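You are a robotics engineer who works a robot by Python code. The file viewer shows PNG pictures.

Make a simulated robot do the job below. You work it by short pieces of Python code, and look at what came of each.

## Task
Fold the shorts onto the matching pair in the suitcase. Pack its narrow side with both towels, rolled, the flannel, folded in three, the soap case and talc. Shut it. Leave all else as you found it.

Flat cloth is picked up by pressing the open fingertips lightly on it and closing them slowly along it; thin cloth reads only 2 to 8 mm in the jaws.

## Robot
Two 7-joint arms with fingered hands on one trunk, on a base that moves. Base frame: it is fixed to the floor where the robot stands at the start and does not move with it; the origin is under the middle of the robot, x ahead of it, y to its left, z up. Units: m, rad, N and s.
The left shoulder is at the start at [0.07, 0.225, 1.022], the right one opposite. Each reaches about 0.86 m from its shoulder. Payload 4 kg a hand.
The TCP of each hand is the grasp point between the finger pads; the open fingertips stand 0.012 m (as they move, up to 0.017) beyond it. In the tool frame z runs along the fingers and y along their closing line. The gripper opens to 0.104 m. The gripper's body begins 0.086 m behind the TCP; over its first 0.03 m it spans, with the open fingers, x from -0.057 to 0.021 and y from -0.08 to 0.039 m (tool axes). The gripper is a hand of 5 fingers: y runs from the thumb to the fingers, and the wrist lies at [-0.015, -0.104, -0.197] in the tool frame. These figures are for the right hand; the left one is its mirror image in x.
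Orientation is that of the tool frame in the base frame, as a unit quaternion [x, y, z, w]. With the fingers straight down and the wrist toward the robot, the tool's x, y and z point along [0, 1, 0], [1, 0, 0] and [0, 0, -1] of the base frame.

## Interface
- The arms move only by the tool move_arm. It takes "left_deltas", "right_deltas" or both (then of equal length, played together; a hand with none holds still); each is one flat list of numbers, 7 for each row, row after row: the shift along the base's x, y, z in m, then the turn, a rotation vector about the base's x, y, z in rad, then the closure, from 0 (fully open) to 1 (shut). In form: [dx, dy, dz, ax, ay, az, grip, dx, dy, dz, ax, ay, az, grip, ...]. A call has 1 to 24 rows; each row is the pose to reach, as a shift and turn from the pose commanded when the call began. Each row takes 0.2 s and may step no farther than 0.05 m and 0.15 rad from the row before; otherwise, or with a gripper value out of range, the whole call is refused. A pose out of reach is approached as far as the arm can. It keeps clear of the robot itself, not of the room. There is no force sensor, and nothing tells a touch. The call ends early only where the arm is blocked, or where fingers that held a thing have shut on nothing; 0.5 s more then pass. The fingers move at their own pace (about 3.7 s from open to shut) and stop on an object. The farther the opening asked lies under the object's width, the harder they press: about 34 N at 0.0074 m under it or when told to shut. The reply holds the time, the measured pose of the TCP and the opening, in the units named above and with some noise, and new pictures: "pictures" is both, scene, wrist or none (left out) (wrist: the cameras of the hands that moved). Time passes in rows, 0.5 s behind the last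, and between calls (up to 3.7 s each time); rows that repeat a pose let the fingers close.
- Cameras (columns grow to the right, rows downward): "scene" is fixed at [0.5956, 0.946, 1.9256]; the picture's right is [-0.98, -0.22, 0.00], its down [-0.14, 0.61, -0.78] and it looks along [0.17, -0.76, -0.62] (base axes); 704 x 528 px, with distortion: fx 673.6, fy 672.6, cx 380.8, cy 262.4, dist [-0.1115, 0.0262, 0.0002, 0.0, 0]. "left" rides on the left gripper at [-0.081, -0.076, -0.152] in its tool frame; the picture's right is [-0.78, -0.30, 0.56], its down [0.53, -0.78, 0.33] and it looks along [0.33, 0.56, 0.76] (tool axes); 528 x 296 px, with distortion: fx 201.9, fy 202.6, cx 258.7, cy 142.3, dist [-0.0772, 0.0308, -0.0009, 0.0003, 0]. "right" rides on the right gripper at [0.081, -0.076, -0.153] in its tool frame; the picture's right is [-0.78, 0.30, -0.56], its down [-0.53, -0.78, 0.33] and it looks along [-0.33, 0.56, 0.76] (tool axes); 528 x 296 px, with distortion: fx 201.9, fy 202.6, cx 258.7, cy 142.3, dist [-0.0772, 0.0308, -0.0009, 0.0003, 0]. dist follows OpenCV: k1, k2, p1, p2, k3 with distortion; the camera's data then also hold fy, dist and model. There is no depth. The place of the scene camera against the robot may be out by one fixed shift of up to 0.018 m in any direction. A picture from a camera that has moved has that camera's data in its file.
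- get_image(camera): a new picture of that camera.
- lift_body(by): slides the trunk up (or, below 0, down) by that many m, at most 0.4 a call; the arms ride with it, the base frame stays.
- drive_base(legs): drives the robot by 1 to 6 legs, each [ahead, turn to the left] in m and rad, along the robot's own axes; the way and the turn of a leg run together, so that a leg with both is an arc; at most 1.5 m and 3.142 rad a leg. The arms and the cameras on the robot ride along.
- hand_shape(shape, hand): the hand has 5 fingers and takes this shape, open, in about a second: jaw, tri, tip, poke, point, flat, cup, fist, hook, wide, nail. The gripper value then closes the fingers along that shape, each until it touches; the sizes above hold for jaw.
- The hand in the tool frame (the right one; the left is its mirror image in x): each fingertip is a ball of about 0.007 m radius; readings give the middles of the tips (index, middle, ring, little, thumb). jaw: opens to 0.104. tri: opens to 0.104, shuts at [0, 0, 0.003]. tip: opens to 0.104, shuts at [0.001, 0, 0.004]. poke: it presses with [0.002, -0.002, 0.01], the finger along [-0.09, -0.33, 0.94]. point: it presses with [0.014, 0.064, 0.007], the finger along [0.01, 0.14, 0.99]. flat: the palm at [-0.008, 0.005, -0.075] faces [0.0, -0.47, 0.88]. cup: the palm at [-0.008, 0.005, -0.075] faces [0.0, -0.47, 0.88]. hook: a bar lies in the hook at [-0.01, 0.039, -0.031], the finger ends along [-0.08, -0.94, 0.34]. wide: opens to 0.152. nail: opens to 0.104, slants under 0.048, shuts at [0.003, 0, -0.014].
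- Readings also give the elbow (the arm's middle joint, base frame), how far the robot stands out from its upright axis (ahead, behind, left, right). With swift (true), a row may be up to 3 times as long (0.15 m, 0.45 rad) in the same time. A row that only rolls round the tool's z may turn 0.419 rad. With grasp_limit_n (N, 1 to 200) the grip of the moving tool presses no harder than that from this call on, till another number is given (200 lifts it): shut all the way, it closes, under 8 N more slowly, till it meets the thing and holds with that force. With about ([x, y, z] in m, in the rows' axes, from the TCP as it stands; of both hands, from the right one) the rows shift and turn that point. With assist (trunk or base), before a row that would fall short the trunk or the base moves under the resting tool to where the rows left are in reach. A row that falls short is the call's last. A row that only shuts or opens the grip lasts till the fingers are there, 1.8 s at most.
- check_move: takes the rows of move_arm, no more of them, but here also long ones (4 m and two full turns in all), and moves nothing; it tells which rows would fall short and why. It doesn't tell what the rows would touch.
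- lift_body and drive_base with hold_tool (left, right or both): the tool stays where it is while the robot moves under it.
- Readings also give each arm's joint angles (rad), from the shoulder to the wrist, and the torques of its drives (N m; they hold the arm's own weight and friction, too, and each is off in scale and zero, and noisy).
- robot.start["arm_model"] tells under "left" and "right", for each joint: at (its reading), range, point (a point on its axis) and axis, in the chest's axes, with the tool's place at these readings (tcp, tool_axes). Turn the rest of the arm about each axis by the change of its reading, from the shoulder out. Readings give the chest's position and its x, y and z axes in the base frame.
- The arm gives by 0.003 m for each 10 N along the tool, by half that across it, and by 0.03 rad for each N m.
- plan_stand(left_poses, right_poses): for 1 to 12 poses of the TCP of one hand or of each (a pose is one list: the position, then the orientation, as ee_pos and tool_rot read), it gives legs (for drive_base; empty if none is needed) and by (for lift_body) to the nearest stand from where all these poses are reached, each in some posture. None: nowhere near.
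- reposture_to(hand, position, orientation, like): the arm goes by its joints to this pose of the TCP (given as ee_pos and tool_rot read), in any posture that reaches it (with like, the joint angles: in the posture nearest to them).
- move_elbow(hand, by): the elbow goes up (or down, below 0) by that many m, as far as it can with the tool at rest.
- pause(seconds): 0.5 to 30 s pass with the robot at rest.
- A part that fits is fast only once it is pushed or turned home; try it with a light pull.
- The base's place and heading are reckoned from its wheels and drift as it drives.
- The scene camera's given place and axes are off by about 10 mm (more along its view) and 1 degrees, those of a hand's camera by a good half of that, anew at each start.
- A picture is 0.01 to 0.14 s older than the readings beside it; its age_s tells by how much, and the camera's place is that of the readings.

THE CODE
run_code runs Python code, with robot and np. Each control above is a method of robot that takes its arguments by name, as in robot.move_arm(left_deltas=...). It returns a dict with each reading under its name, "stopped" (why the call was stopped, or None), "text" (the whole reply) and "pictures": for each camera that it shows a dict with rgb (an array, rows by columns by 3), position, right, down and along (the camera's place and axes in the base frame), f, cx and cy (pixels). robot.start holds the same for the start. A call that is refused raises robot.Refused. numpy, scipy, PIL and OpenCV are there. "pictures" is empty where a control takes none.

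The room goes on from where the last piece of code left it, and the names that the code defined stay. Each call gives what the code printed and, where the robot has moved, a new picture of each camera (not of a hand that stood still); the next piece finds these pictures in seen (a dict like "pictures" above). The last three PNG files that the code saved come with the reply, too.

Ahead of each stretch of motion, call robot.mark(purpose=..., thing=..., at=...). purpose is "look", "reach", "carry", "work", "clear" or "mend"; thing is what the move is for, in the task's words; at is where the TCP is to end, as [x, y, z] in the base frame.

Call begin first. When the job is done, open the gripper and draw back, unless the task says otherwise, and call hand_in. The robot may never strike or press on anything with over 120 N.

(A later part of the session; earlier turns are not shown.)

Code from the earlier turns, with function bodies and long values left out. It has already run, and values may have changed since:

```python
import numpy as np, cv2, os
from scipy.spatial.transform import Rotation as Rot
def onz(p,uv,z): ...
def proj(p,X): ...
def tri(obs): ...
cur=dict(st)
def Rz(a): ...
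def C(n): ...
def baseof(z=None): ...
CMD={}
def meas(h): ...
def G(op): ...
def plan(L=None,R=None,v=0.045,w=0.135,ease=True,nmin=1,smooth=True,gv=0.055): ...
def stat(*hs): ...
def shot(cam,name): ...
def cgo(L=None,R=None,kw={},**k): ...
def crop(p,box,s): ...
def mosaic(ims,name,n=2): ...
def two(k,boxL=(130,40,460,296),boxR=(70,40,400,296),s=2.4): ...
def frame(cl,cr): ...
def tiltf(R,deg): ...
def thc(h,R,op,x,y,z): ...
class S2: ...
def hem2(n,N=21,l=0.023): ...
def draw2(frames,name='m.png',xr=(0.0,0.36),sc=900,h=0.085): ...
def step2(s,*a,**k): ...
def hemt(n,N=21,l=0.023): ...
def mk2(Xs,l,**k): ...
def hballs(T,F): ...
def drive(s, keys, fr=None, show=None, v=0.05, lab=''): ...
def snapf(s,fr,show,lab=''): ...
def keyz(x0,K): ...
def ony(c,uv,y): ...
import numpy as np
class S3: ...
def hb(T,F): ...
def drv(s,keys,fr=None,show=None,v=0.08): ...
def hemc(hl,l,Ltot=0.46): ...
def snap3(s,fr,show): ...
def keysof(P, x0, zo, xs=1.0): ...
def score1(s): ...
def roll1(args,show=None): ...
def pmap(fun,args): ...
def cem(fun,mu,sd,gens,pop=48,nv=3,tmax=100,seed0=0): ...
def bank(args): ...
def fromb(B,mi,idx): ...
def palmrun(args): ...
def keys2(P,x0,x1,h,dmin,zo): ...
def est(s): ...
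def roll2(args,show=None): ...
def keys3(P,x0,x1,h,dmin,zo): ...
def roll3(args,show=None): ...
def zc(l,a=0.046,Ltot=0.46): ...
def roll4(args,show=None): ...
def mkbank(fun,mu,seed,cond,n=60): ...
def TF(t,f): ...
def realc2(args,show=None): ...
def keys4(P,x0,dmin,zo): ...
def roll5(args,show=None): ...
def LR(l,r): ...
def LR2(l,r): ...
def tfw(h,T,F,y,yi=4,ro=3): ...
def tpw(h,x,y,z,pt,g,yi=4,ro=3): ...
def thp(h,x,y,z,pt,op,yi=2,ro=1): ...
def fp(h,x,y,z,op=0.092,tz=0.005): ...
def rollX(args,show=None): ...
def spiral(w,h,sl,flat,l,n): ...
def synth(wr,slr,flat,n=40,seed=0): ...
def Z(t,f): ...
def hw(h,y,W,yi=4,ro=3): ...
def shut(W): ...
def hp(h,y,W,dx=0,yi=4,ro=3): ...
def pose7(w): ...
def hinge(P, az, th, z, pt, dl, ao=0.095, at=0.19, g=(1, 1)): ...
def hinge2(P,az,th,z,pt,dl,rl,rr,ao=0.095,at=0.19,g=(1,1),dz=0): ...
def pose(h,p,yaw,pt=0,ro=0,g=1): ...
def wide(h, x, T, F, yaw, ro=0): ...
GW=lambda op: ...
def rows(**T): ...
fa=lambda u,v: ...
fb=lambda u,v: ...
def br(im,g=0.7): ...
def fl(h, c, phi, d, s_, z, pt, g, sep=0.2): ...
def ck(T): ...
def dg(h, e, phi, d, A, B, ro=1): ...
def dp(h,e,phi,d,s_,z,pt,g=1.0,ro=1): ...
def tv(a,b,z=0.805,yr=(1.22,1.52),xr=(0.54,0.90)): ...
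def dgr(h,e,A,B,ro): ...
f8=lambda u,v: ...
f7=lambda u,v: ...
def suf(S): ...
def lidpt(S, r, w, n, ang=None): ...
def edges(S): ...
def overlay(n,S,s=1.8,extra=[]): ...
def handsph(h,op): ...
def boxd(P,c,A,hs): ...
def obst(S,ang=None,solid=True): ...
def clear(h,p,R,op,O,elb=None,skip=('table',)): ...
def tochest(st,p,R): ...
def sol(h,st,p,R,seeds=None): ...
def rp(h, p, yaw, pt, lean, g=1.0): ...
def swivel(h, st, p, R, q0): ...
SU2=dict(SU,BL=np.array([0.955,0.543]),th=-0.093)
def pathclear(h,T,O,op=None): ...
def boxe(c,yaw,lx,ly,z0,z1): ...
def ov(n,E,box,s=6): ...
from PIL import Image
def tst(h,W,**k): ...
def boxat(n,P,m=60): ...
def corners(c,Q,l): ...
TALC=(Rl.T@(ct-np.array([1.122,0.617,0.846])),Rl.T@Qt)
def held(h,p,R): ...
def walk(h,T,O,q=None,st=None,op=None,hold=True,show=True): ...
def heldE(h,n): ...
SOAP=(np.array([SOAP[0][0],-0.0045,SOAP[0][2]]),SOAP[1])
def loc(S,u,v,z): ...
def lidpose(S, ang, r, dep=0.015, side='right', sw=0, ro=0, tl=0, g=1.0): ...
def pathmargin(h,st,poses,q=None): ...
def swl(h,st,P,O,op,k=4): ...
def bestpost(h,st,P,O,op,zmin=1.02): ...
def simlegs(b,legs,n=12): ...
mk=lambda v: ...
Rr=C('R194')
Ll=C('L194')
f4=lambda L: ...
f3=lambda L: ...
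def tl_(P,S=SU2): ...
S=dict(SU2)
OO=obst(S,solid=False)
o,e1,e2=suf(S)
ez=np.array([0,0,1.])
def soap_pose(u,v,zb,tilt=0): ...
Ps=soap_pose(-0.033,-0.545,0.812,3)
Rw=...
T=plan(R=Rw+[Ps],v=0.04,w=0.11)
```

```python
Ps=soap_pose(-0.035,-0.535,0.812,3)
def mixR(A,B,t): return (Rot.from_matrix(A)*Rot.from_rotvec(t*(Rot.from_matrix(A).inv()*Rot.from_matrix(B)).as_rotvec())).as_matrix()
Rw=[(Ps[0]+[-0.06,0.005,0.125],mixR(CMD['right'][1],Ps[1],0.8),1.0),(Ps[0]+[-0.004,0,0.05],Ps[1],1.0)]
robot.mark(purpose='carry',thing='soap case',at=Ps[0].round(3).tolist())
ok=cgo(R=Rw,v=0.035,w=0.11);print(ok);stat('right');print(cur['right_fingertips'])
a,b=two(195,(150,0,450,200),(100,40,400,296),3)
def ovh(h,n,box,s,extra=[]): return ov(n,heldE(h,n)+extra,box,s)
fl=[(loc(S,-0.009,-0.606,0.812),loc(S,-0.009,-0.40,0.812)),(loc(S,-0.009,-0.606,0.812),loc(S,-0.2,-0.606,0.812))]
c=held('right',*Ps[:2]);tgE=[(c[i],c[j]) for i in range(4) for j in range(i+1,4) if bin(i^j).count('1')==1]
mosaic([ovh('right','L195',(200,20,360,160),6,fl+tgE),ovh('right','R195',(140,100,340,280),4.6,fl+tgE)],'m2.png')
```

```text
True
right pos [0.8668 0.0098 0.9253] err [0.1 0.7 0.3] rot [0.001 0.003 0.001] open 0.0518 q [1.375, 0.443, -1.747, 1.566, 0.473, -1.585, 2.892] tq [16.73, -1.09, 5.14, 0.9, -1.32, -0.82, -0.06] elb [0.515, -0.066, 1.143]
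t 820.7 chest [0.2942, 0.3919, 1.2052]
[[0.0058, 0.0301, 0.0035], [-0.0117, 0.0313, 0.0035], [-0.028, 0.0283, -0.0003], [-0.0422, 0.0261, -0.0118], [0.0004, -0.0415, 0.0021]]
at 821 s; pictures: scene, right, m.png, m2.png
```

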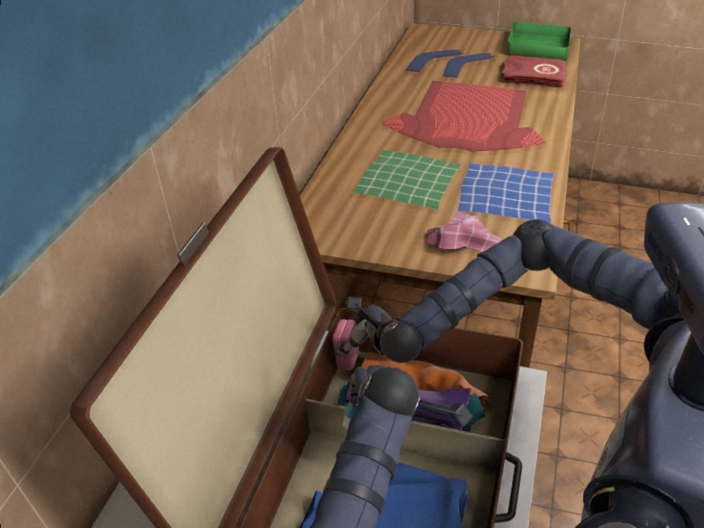

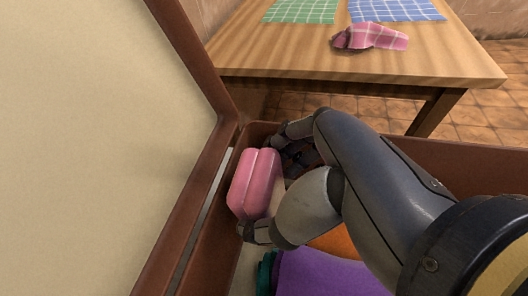

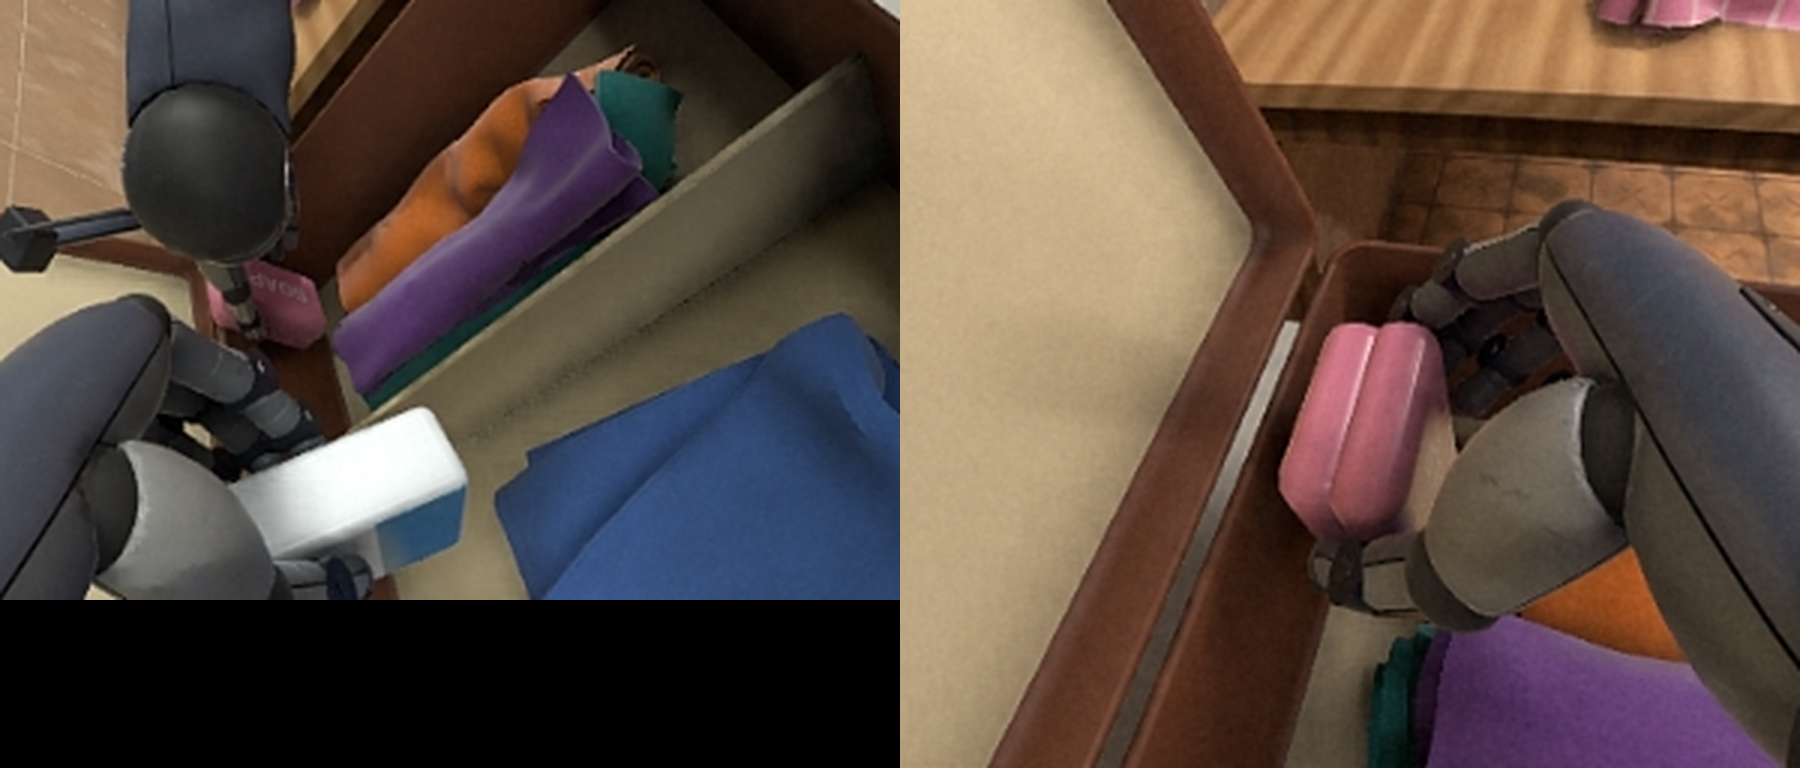

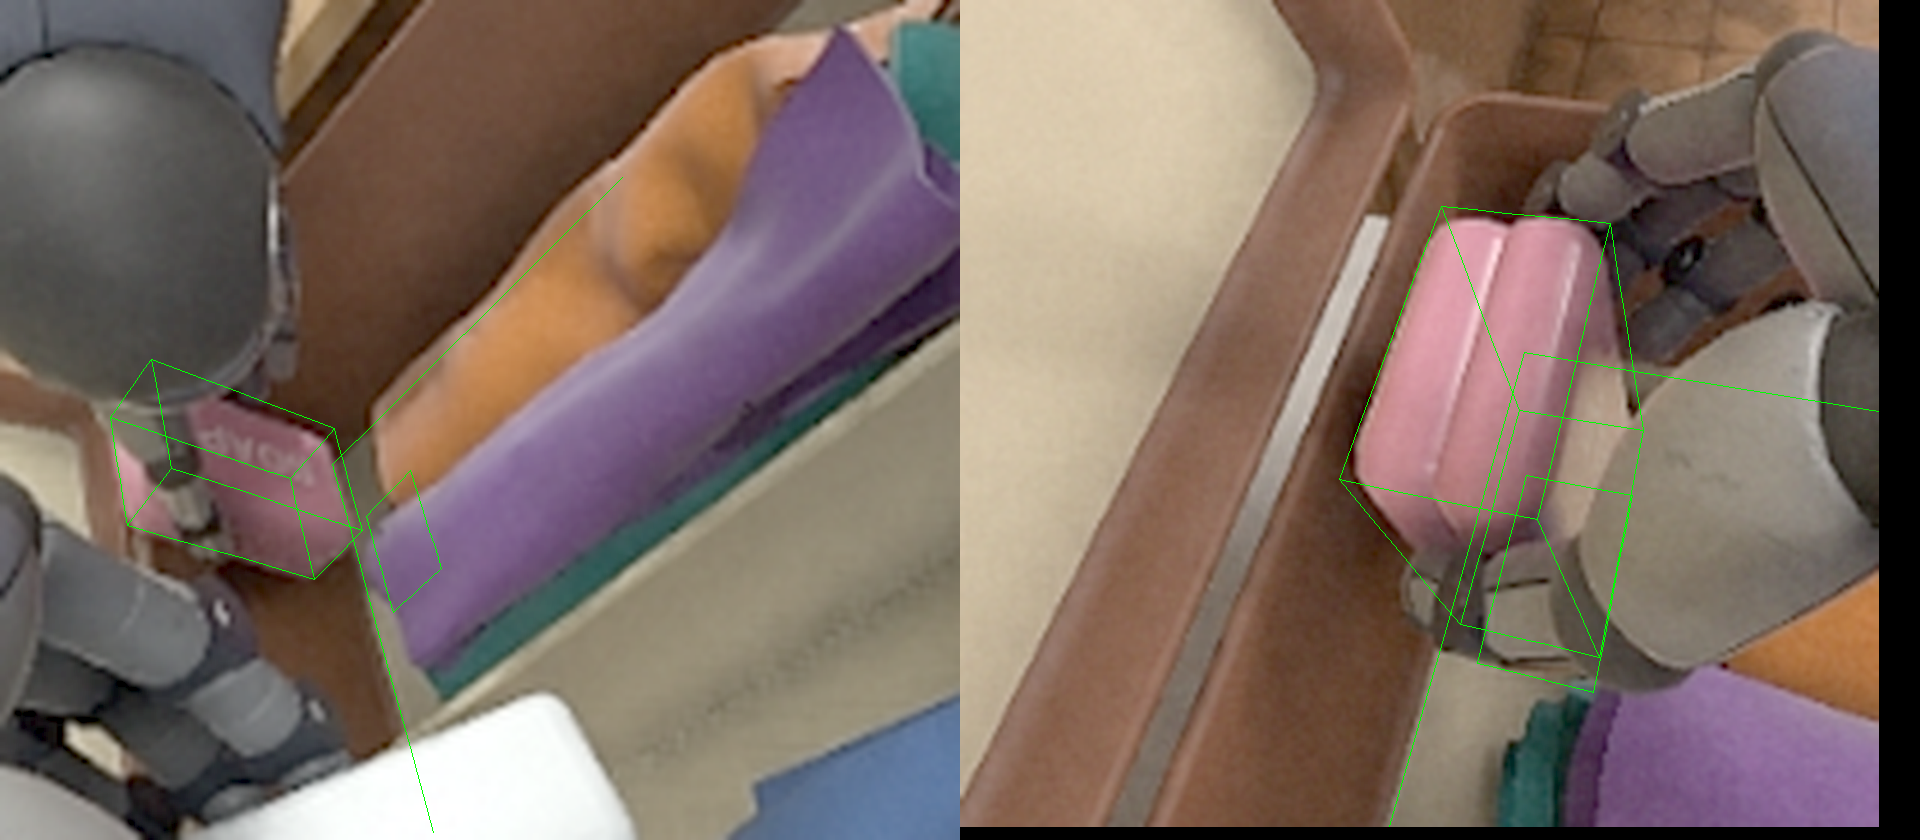

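```python
Rr5=C('R195')
for z in(0.82,0.84,0.86): print(z,tl_(onz(Rr5,[(266,252),(257.4,267.4),(275,250),(305,245),(345,258)],z)).tolist())
for z in(0.82,0.84,0.86): print(z,tl_(onz(Rr,f4([(230,380),(330,335),(400,325),(470,332),(522,354)]),z)).tolist())
X,e=tri([(Rr,f4([(522,354)])),(Rr5,[(305,245)])]);print(tl_(X),e)
print(tl_(held('right',*Ps[:2])[:4]))
```

```text
0.82 [[-0.042, -0.5, 0.82], [-0.036, -0.481, 0.82], [-0.052, -0.505, 0.82], [-0.087, -0.519, 0.82], [-0.134, -0.515, 0.82]]
0.84 [[-0.045, -0.497, 0.84], [-0.039, -0.48, 0.84], [-0.054, -0.502, 0.84], [-0.086, -0.515, 0.84], [-0.13, -0.511, 0.84]]
0.86 [[-0.047, -0.494, 0.86], [-0.042, -0.478, 0.86], [-0.056, -0.499, 0.86], [-0.086, -0.51, 0.86], [-0.126, -0.507, 0.86]]
0.82 [[-0.051, -0.431, 0.82], [-0.037, -0.463, 0.82], [-0.035, -0.485, 0.82], [-0.04, -0.508, 0.82], [-0.051, -0.524, 0.82]]
0.84 [[-0.06, -0.43, 0.84], [-0.047, -0.46, 0.84], [-0.045, -0.481, 0.84], [-0.05, -0.502, 0.84], [-0.061, -0.517, 0.84]]
0.86 [[-0.07, -0.429, 0.86], [-0.057, -0.457, 0.86], [-0.055, -0.477, 0.86], [-0.06, -0.497, 0.86], [-0.07, -0.511, 0.86]]
[[-0.085 -0.502  0.891]] [0.0016 0.0016]
[[-0.02  -0.564  0.812]
 [-0.054 -0.564  0.814]
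 [-0.02  -0.507  0.812]
 [-0.054 -0.507  0.814]]
at 821 s; pictures: none, as the robot has not moved
```

```python
Ps=soap_pose(-0.0325,-0.538,0.8115,2)
ok=cgo(R=[(Ps[0]+[0,0,0.025],Ps[1],1.0),Ps],v=0.014);print(ok);stat('right');print(cur['right_fingertips'])
a,b=two(196,(150,0,450,200),(100,40,400,296),3)
mosaic([ovh('right','L196',(200,20,360,160),6,fl),ovh('right','R196',(140,100,340,280),4.6,fl)],'m2.png')
```

```text
True
right pos [0.8728 0.0061 0.8742] err [ 0.2  0.2 -0.2] rot [-0.     0.004  0.   ] open 0.0518 q [1.119, 0.417, -1.529, 1.454, 0.22, -1.552, 2.789] tq [15.66, -0.51, 4.26, 3.54, -1.47, -0.37, 0.02] elb [0.499, -0.05, 1.071]
t 822.1 chest [0.2943, 0.3918, 1.2056]
[[0.0058, 0.0301, 0.0035], [-0.0117, 0.0313, 0.0035], [-0.028, 0.0283, -0.0003], [-0.0422, 0.0261, -0.0118], [0.0003, -0.04, 0.0032]]
at 822 s; pictures: scene, right, m.png, m2.png
```

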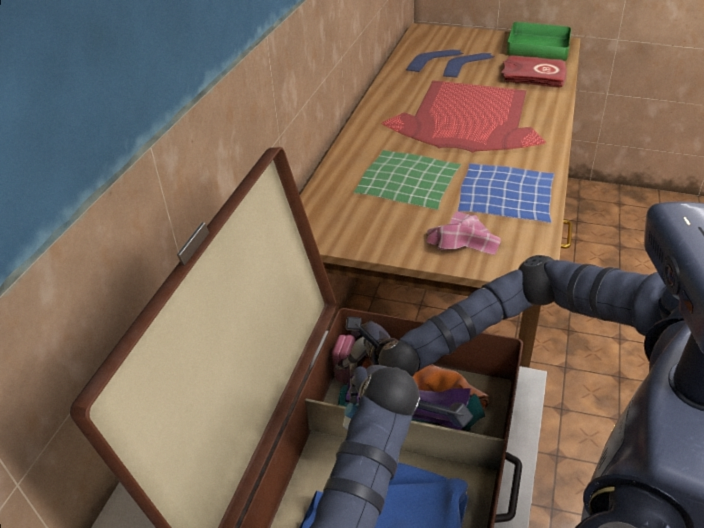

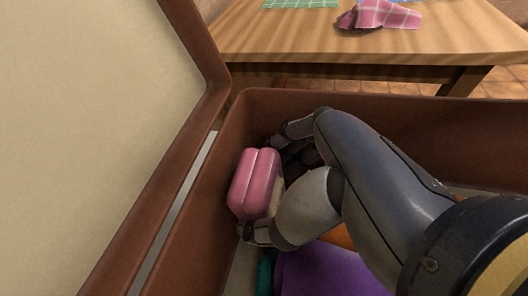

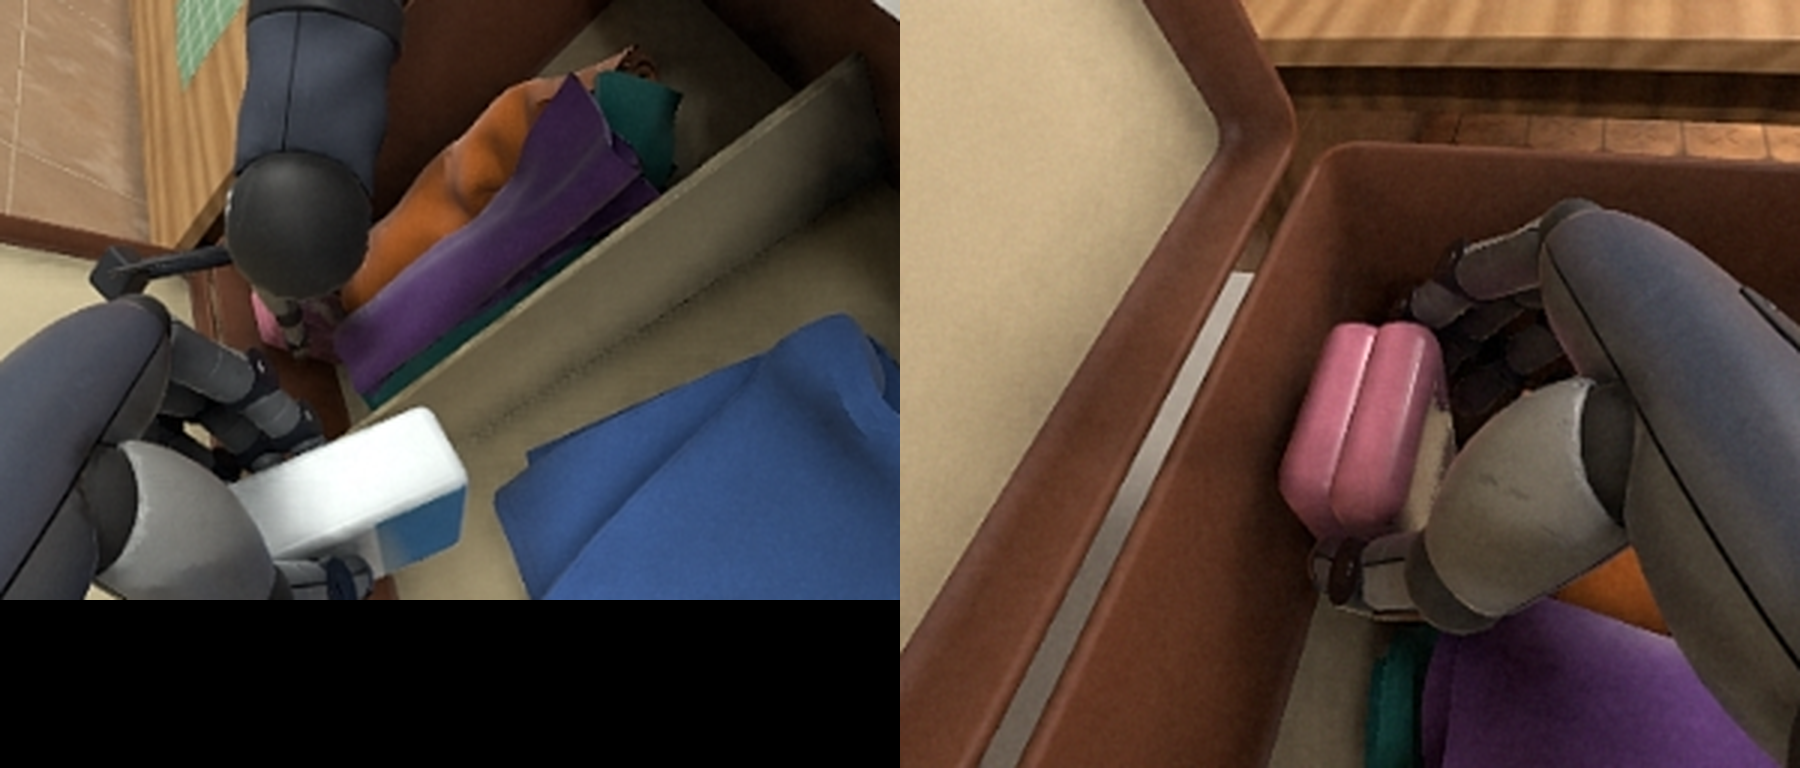

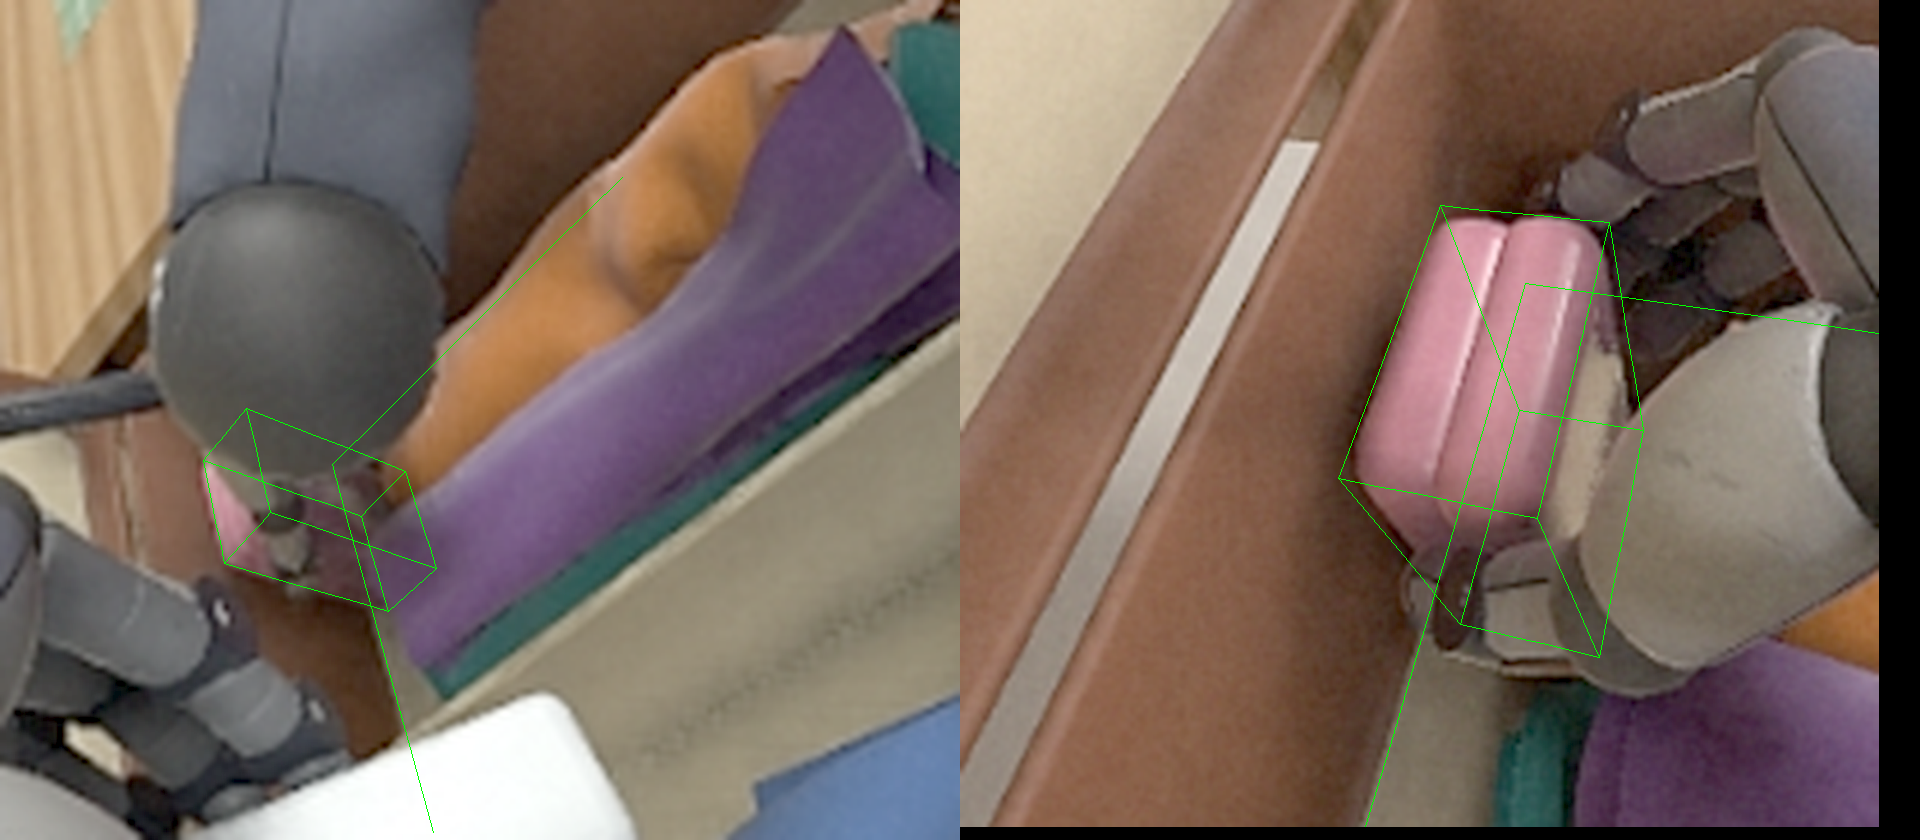

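```python
p0,R0=CMD['right'];pr=p0+0.004*e2+[0,0,-0.001]
park=rp('right',(0.61,-0.10,1.05),-18,0,0,G(0.07))
Rw=[(pr-0.03*e1+[0,0,0.035],R0,G(0.071)),(pr-0.09*e1+[0,0,0.11],mixR(R0,park[1],0.15),G(0.071)),park]
robot.mark(purpose='clear',thing='soap case',at=park[0].tolist())
rows(R=[(p0+[0,0,-0.001],R0,1.0),(p0+0.002*e2+[0,0,-0.001],R0,G(0.062)),(pr,R0,G(0.071)),(pr,R0,G(0.071))]);print(cur['right_fingertips'],cur['right_opening'])
a=shot('right','R197')
if cur['right_opening']>0.066:
    ok=cgo(R=Rw,v=0.04,w=0.12);print(ok)
stat('right')
b=shot('right','R198');l=shot('left','L198')
mosaic([br(crop(a,(100,40,400,296),2.5),0.7),br(crop(b,(0,0,300,256),2.5),0.7),br(crop(l,(150,0,450,256),2.5),0.7)],'m.png',3)
```

```text
[[0.0058, 0.0417, 0.0039], [-0.0115, 0.0426, 0.0037], [-0.0281, 0.0433, 0.0007], [-0.0429, 0.0432, -0.0121], [0.0003, -0.045, 0.0024]] 0.0726
True
right pos [ 0.6096 -0.0994  1.051 ] err [-0.4  0.6  1. ] rot [ 0.002 -0.003  0.   ] open 0.0694 q [1.452, 1.48, -1.295, 2.183, 1.248, -1.194, 0.71] tq [7.37, 0.63, 4.86, -0.2, -0.61, 0.64, 0.01] elb [0.209, -0.166, 1.205]
t 827.0 chest [0.294, 0.3918, 1.2052]
at 827 s; pictures: scene, right
```

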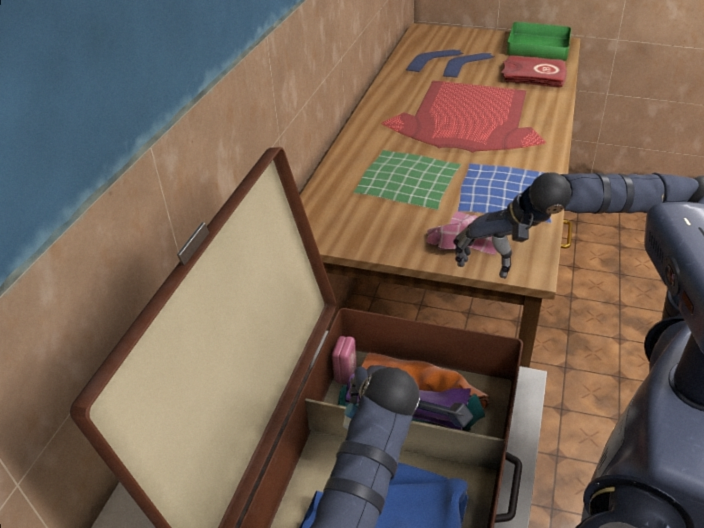

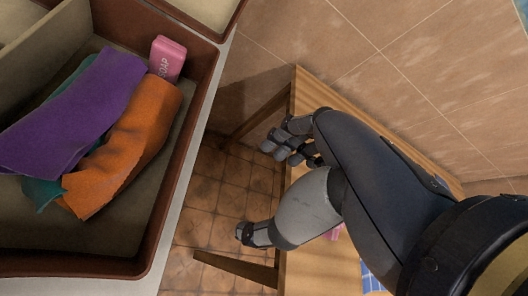

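```python
def topl(p,z,ur=(-0.40,0.02),vr=(-0.64,-0.36),res=0.0005,grid=0.02,E=[]):
    us=np.arange(ur[1],ur[0],-res);vs=np.arange(vr[1],vr[0],-res);V,U=np.meshgrid(vs,us)
    P=o+U.ravel()[:,None]*e1+V.ravel()[:,None]*e2+[0,0,z];uv=proj(p,P).astype(np.float32)
    im=br(cv2.remap(np.ascontiguousarray(p['rgb']),uv[:,0].reshape(U.shape),uv[:,1].reshape(U.shape),cv2.INTER_CUBIC),0.6).copy();ov_=im.copy()
    for u in np.arange(np.ceil(ur[0]/grid)*grid,ur[1],grid):
        r=int(round((ur[1]-u)/res));cv2.line(ov_,(0,r),(im.shape[1],r),(255,255,0),1);cv2.putText(im,f'{u:.2f}',(2,r-2),0,0.4,(255,0,0),1);cv2.putText(ov_,f'{u:.2f}',(2,r-2),0,0.4,(255,0,0),1)
    for v in np.arange(np.ceil(vr[0]/grid)*grid,vr[1],grid):
        c=int(round((vr[1]-v)/res));cv2.line(ov_,(c,0),(c,im.shape[0]),(255,255,0),1)
        for I in(im,ov_):cv2.putText(I,f'{-v:.2f}',(c-14,12),0,0.35,(255,0,0),1)
    return cv2.addWeighted(ov_,0.25,im,0.75,0)
mosaic([topl(C('R198'),0.812),topl(C('R198'),0.835),topl(C('R194'),0.835)],'m.png',3)
p,R=meas('left');c=held('left',p,R)
mosaic([ovh('left','L198',(200,110,330,230),6),br(crop(C('R198'),(0,20,230,290),3),0.6)],'m2.png');print(cur['left_fingertips'])
```

```text
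[[-0.0054, 0.0196, 0.004], [0.0111, 0.0189, 0.0039], [0.0265, 0.018, 0.0014], [0.0434, 0.0139, -0.012], [-0.0008, -0.0229, 0.0036]]
at 827 s; pictures: m.png, m2.png
```

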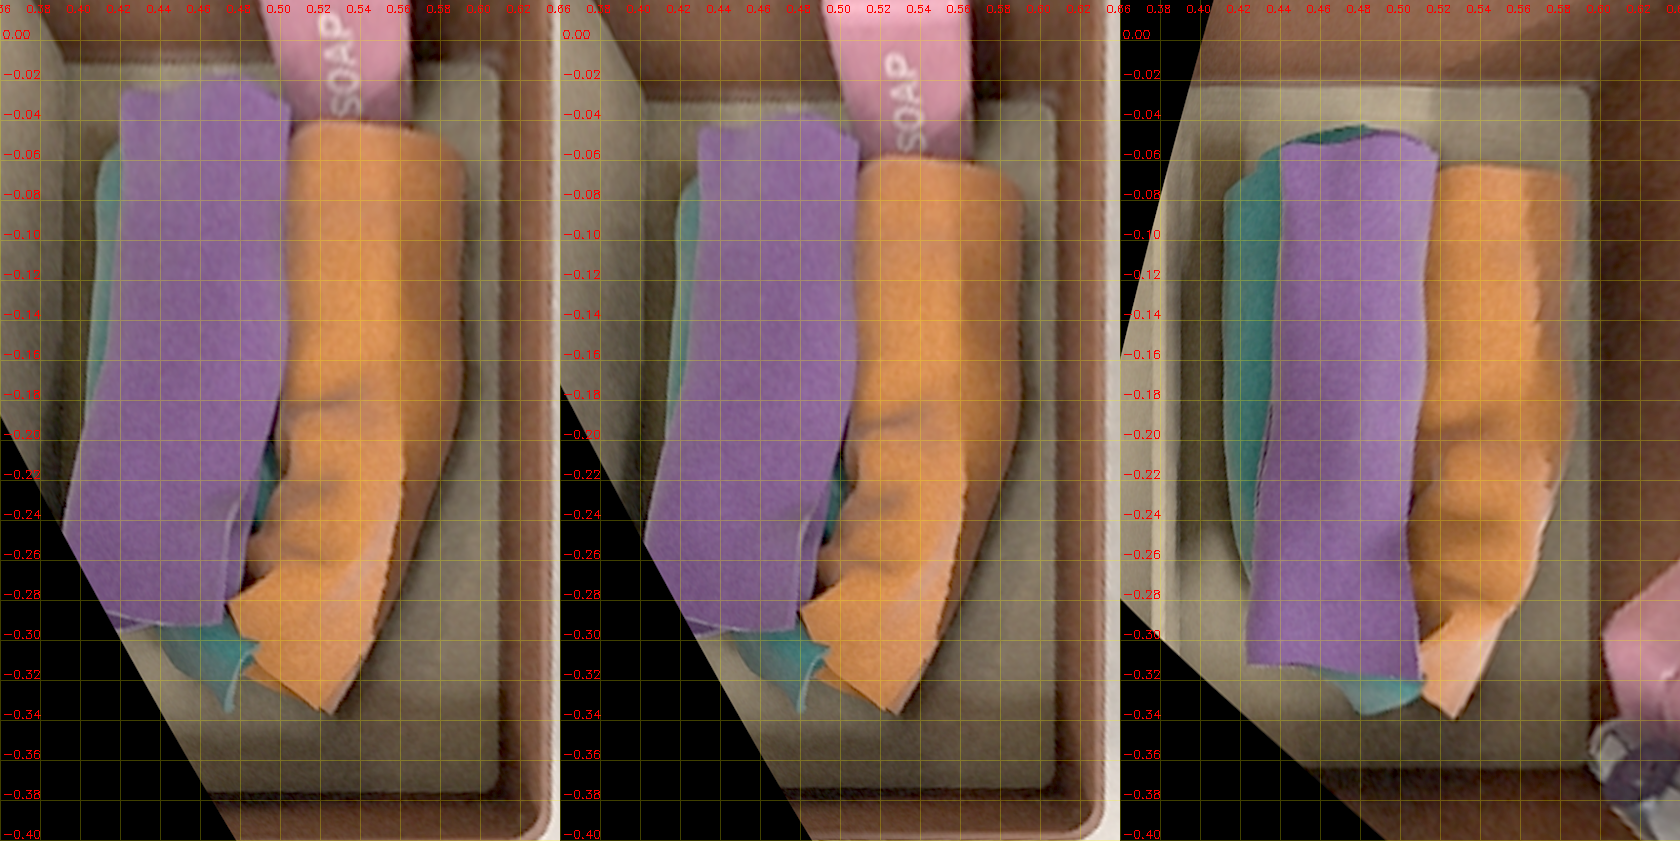

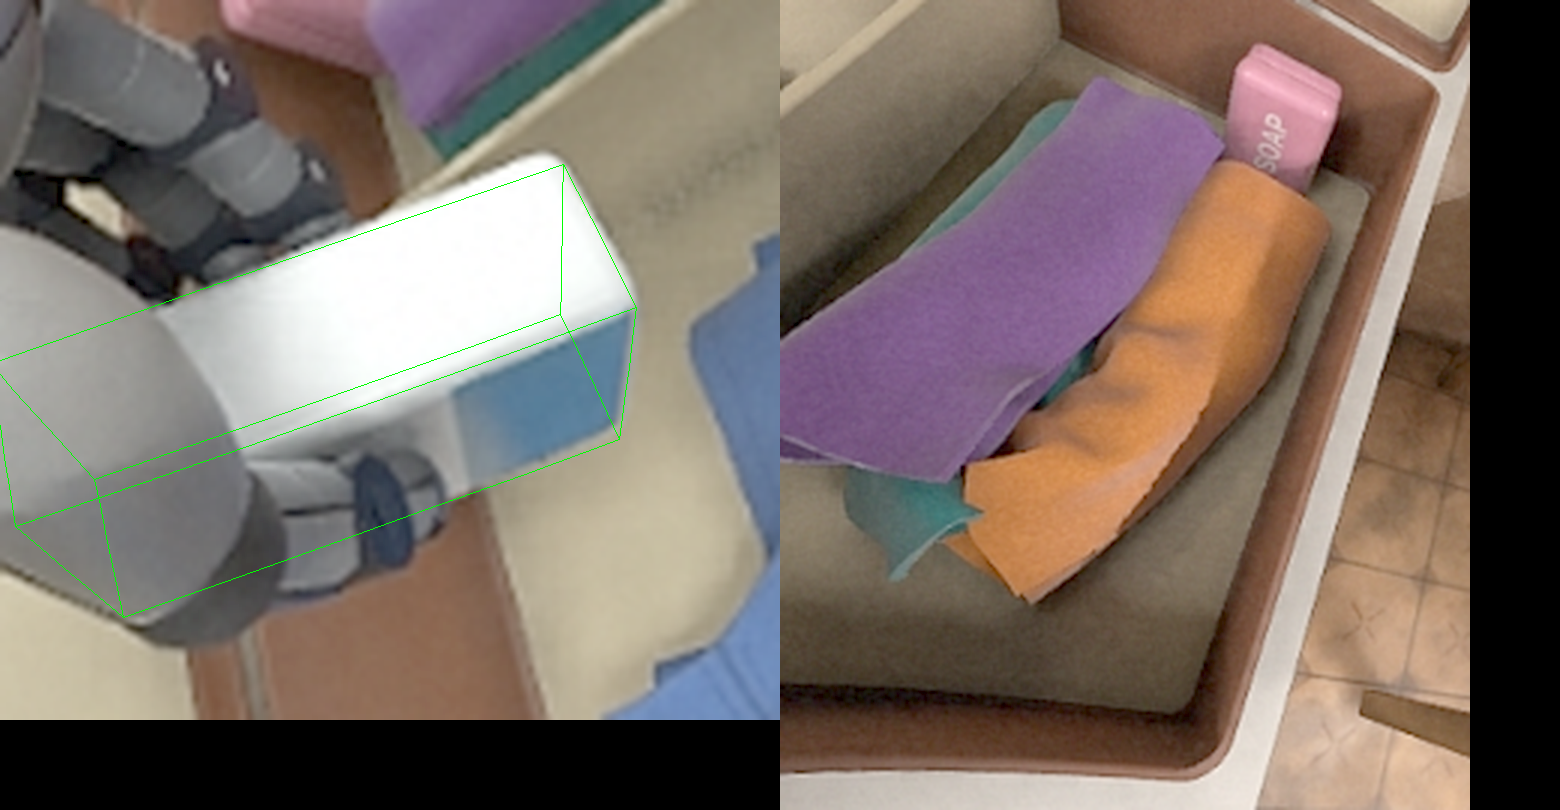

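```python
TALC=(TALC[0]+np.array([0,-0.001,0]),TALC[1]);print(TALC[0],TALC[1].round(2))
def talc_pose(u,v,zb,psi=0,phi=0,dip=0):
    up=Rz(np.radians(-psi))@e1;w=-ez;Q=np.c_[w,np.cross(up,w),up]
    Q=Rot.from_rotvec(up*np.radians(-phi)).as_matrix()@Q
    Q=Rot.from_rotvec(np.cross(up,ez)*np.radians(dip)).as_matrix()@Q
    c=loc(S,u,v,0);k=corners(c,Q,np.array([0.051,0.024,0.094]));c=c+[0,0,zb-k[:,2].min()+0.001]
    R=Q@TALC[1].T;return (c-R@TALC[0],R,1.0)
Rr8=C('R198');f3r=lambda L:(np.array(L,float)-[780,0]+0.5)/3-0.5+[0,20]
for nm,a_,b_ in [('or tip',(1033,602),(808,988)),('fl corner',(950,480),(755,975)),('teal tip',(893,578),(705,1060)),('or flap',(965,463),(738,925))]:
    X,e=tri([(Rr8,f3r([a_])),(Rr,f4([b_]))]);print(nm,tl_(X),e.round(4))
cl=np.array([loc(S,*x) for x in [(-0.30,-0.49,0.893),(-0.27,-0.495,0.89),(-0.24,-0.50,0.885),(-0.30,-0.46,0.895),(-0.27,-0.46,0.895),(-0.337,-0.527,0.83),(-0.31,-0.52,0.86),(-0.29,-0.53,0.86),(-0.27,-0.545,0.855),(-0.25,-0.55,0.855),(-0.32,-0.49,0.87)]])
for u,v,psi,phi,dip in [(-0.318,-0.562,4,10,0),(-0.318,-0.564,4,14,0),(-0.318,-0.562,8,10,0),(-0.318,-0.562,0,10,8),(-0.318,-0.562,4,10,8)]:
    P=talc_pose(u,v,0.812,psi,phi,dip);Hs=handsph('left',0.036);Hp=Hs[:,:3]@P[1].T+P[0]
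    dc=(np.linalg.norm(Hp[:,None]-cl[None],axis=2)-Hs[:,3:4]).min(0)
    x=bestpost('left',tuple(baseof()),P,OO,0.03)
    print((u,v,psi,phi,dip),tl_(P[0])[0],P[1][:,2].round(2),{k:round(v_,3) for k,v_ in clear('left',P[0],P[1],0.036,OO).items() if v_<0.06},dc.round(3),x and round(x[0],2))
print(tl_(held('left',*P[:2])))
```

```text
[ 0.0074 -0.001   0.0085] [[ 0.47  0.    0.88]
 [ 0.   -1.    0.  ]
 [ 0.88  0.   -0.47]]
or tip [[-0.338 -0.528  0.836]] [0.0015 0.0015]
fl corner [[-0.301 -0.493  0.896]] [0.0011 0.0011]
teal tip [[-0.336 -0.481  0.841]] [0.0003 0.0003]
or flap [[-0.29  -0.495  0.888]] [0.0029 0.0029]
(-0.318, -0.562, 4, 10, 0) [-0.32  -0.561  0.851] [-0.49 -0.08 -0.87] {'front': 0.043, 'rw': -0.01} [ 0.008  0.008  0.01   0.035  0.028  0.017 -0.002  0.011  0.035  0.042  0.023] 0.33
(-0.318, -0.564, 4, 14, 0) [-0.32  -0.562  0.852] [-0.5  -0.13 -0.86] {'front': 0.043, 'rw': -0.009, 'div': 0.055} [ 0.006  0.005  0.006  0.031  0.022  0.017 -0.001  0.011  0.033  0.043  0.022] 0.35
(-0.318, -0.562, 8, 10, 0) [-0.32  -0.561  0.851] [-0.49 -0.04 -0.87] {'front': 0.042, 'rw': -0.013} [ 0.012  0.008  0.012  0.038  0.031  0.018 -0.001  0.009  0.032  0.046  0.025] 0.29
(-0.318, -0.562, 0, 10, 8) [-0.322 -0.561  0.857] [-0.36 -0.12 -0.93] {'front': 0.043, 'rw': -0.006} [0.009 0.022 0.028 0.033 0.032 0.019 0.004 0.018 0.036 0.04  0.022] 0.37
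(-0.318, -0.562, 4, 10, 8) [-0.322 -0.561  0.857] [-0.36 -0.1  -0.93] {'front': 0.041, 'rw': -0.009} [0.01  0.02  0.027 0.035 0.036 0.02  0.003 0.016 0.039 0.043 0.023] 0.35
[[-0.371 -0.568  0.868]
 [-0.275 -0.574  0.881]
 [-0.368 -0.54   0.863]
 [-0.272 -0.547  0.877]
 [-0.364 -0.577  0.816]
 [-0.268 -0.584  0.83 ]
 [-0.361 -0.55   0.811]
 [-0.265 -0.556  0.825]]
at 827 s; pictures: none, as the robot has not moved
```

```python
Lc=C('L198');p,R=meas('left');im=br(crop(Lc,(150,80,310,230),7),0.55).copy()
for y in np.arange(-0.08,0.061,0.01):
    P=np.array([[-0.006,y,z] for z in np.linspace(-0.1,0.01,23)])@R.T+p;uv=(proj(Lc,P)+0.5-[150,80])*7
    cv2.polylines(im,[uv.astype(np.int32)],False,(0,255,0),1);cv2.putText(im,f'{y:.2f}',tuple(uv[-1].astype(int).tolist()),0,0.5,(255,0,0),1)
for z in np.arange(-0.1,0.011,0.02):
    P=np.array([[-0.006,y,z] for y in np.linspace(-0.08,0.06,23)])@R.T+p;uv=(proj(Lc,P)+0.5-[150,80])*7
    cv2.polylines(im,[uv.astype(np.int32)],False,(255,255,0),1);cv2.putText(im,f'{z:.2f}',tuple(uv[-1].astype(int).tolist()),0,0.5,(0,0,255),1)
Image.fromarray(im).save('a.png')
```

```text
at 827 s; pictures: a.png
```

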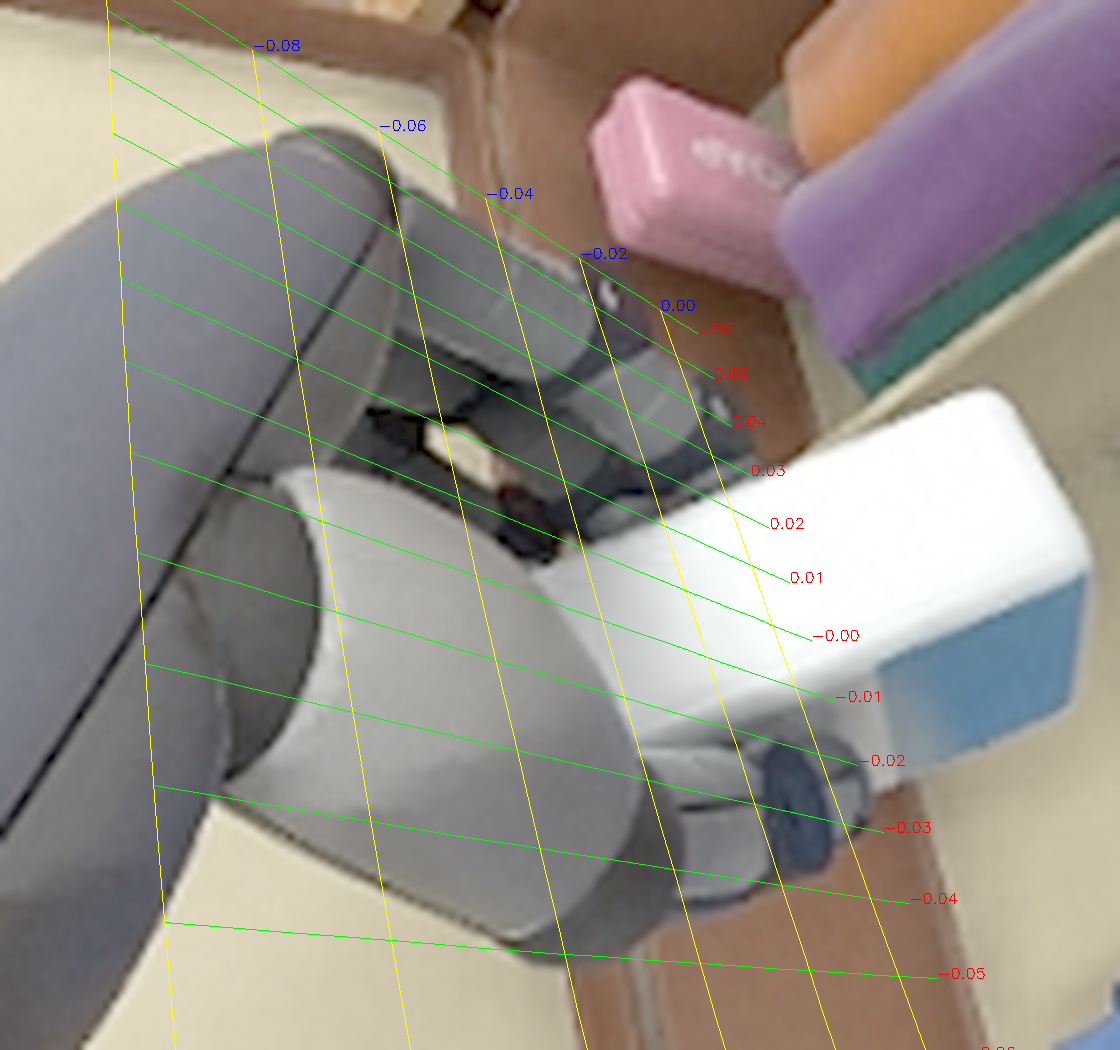

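```python
OO['rw']=(loc(S,-0.194,-0.6105,0.86),np.c_[e1,e2,ez],np.array([0.194,0.004,0.063]))
us=np.linspace(-0.338,-0.22,25);side=np.interp(us,[-0.338,-0.305,-0.27,-0.235,-0.2],[-0.528,-0.546,-0.561,-0.575,-0.587]);topz=np.interp(us,[-0.338,-0.31,-0.29,-0.2],[0.845,0.865,0.875,0.86])
orp=np.array([loc(S,u,v+0.028*(1-np.cos(a)),0.832+(t-0.832 if a>0 else 0.02)*np.sin(a)) for u,v,t in zip(us,side,topz) for a in np.radians([-50,-25,0,20,40,60,80])])
def talcgap(P):
    c=P[0]+P[1]@TALC[0];Q=P[1]@TALC[1];L=(orp-(c-0.007*Q[:,2]))@Q;d=np.abs(L)-[0.0265,0.014,0.0415]
    return float(np.where((d>0).any(1),np.linalg.norm(np.maximum(d,0),axis=1),d.max(1)).min())
out=[]
for psi in(-4,2,8):
  for phi in(8,14,20):
    for dip in(0,10,20):
        P=talc_pose(-0.32,-0.555,0.812,psi,phi,dip);k=tl_(held('left',*P[:2]));P=(P[0]+e1*(-0.369-k[:,0].min()),P[1],1)
        P=(P[0]-e2*(clear('left',P[0]+0.02*e2,P[1],0.034,OO)['rw']-0.02-0.002),P[1],1.0)
        Hs=handsph('left',0.034);Hp=Hs[:,:3]@P[1].T+P[0];A=np.vstack([cl,orp]);dc=(np.linalg.norm(Hp[:,None]-A[None],axis=2)-Hs[:,3:4]).min(0)
        print(psi,phi,dip,tl_(P[0])[0],'talc-orange %.3f'%talcgap(P),'hand-flannel %.3f'%dc[:5].min(),'hand-orange %.3f'%dc[5:].min(),'front %.3f'%clear('left',P[0],P[1],0.034,OO)['front'])
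```

```text
-4 8 0 [-0.322 -0.555  0.851] talc-orange -0.009 hand-flannel 0.000 hand-orange -0.004 front 0.045
-4 8 10 [-0.32  -0.555  0.858] talc-orange -0.009 hand-flannel 0.009 hand-orange -0.003 front 0.046
-4 8 20 [-0.32  -0.554  0.864] talc-orange -0.010 hand-flannel 0.018 hand-orange -0.000 front 0.046
-4 14 0 [-0.322 -0.558  0.852] talc-orange -0.007 hand-flannel -0.005 hand-orange -0.005 front 0.045
-4 14 10 [-0.32  -0.558  0.859] talc-orange -0.006 hand-flannel 0.004 hand-orange -0.003 front 0.046
-4 14 20 [-0.32  -0.557  0.864] talc-orange -0.006 hand-flannel 0.014 hand-orange -0.000 front 0.044
-4 20 0 [-0.322 -0.561  0.852] talc-orange -0.004 hand-flannel -0.008 hand-orange -0.007 front 0.045
-4 20 10 [-0.321 -0.561  0.859] talc-orange -0.003 hand-flannel -0.002 hand-orange -0.002 front 0.045
-4 20 20 [-0.32  -0.56   0.865] talc-orange -0.002 hand-flannel 0.008 hand-orange -0.000 front 0.043
2 8 0 [-0.322 -0.55   0.851] talc-orange -0.010 hand-flannel 0.001 hand-orange -0.008 front 0.042
2 8 10 [-0.32  -0.551  0.858] talc-orange -0.010 hand-flannel 0.008 hand-orange -0.003 front 0.044
2 8 20 [-0.319 -0.551  0.864] talc-orange -0.011 hand-flannel 0.012 hand-orange -0.004 front 0.043
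2 14 0 [-0.322 -0.553  0.852] talc-orange -0.008 hand-flannel -0.004 hand-orange -0.008 front 0.042
2 14 10 [-0.32  -0.553  0.859] talc-orange -0.008 hand-flannel 0.002 hand-orange -0.005 front 0.043
2 14 20 [-0.319 -0.553  0.864] talc-orange -0.007 hand-flannel 0.010 hand-orange -0.002 front 0.042
2 20 0 [-0.322 -0.556  0.852] talc-orange -0.006 hand-flannel -0.007 hand-orange -0.006 front 0.042
2 20 10 [-0.32  -0.556  0.859] talc-orange -0.004 hand-flannel -0.003 hand-orange -0.005 front 0.043
2 20 20 [-0.319 -0.556  0.865] talc-orange -0.002 hand-flannel 0.005 hand-orange -0.004 front 0.041
8 8 0 [-0.321 -0.545  0.851] talc-orange -0.013 hand-flannel 0.003 hand-orange -0.005 front 0.041
8 8 10 [-0.319 -0.545  0.858] talc-orange -0.013 hand-flannel 0.003 hand-orange -0.003 front 0.042
8 8 20 [-0.319 -0.546  0.864] talc-orange -0.011 hand-flannel 0.007 hand-orange -0.003 front 0.039
8 14 0 [-0.32  -0.547  0.852] talc-orange -0.010 hand-flannel -0.002 hand-orange -0.006 front 0.042
8 14 10 [-0.32  -0.548  0.859] talc-orange -0.008 hand-flannel 0.003 hand-orange -0.004 front 0.041
8 14 20 [-0.319 -0.549  0.864] talc-orange -0.008 hand-flannel 0.005 hand-orange -0.005 front 0.038
8 20 0 [-0.32  -0.55   0.852] talc-orange -0.009 hand-flannel -0.005 hand-orange -0.007 front 0.042
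8 20 10 [-0.32  -0.551  0.859] talc-orange -0.005 hand-flannel -0.001 hand-orange -0.007 front 0.041
8 20 20 [-0.319 -0.552  0.865] talc-orange -0.002 hand-flannel 0.004 hand-orange -0.003 front 0.038
at 827 s; pictures: none, as the robot has not moved
```

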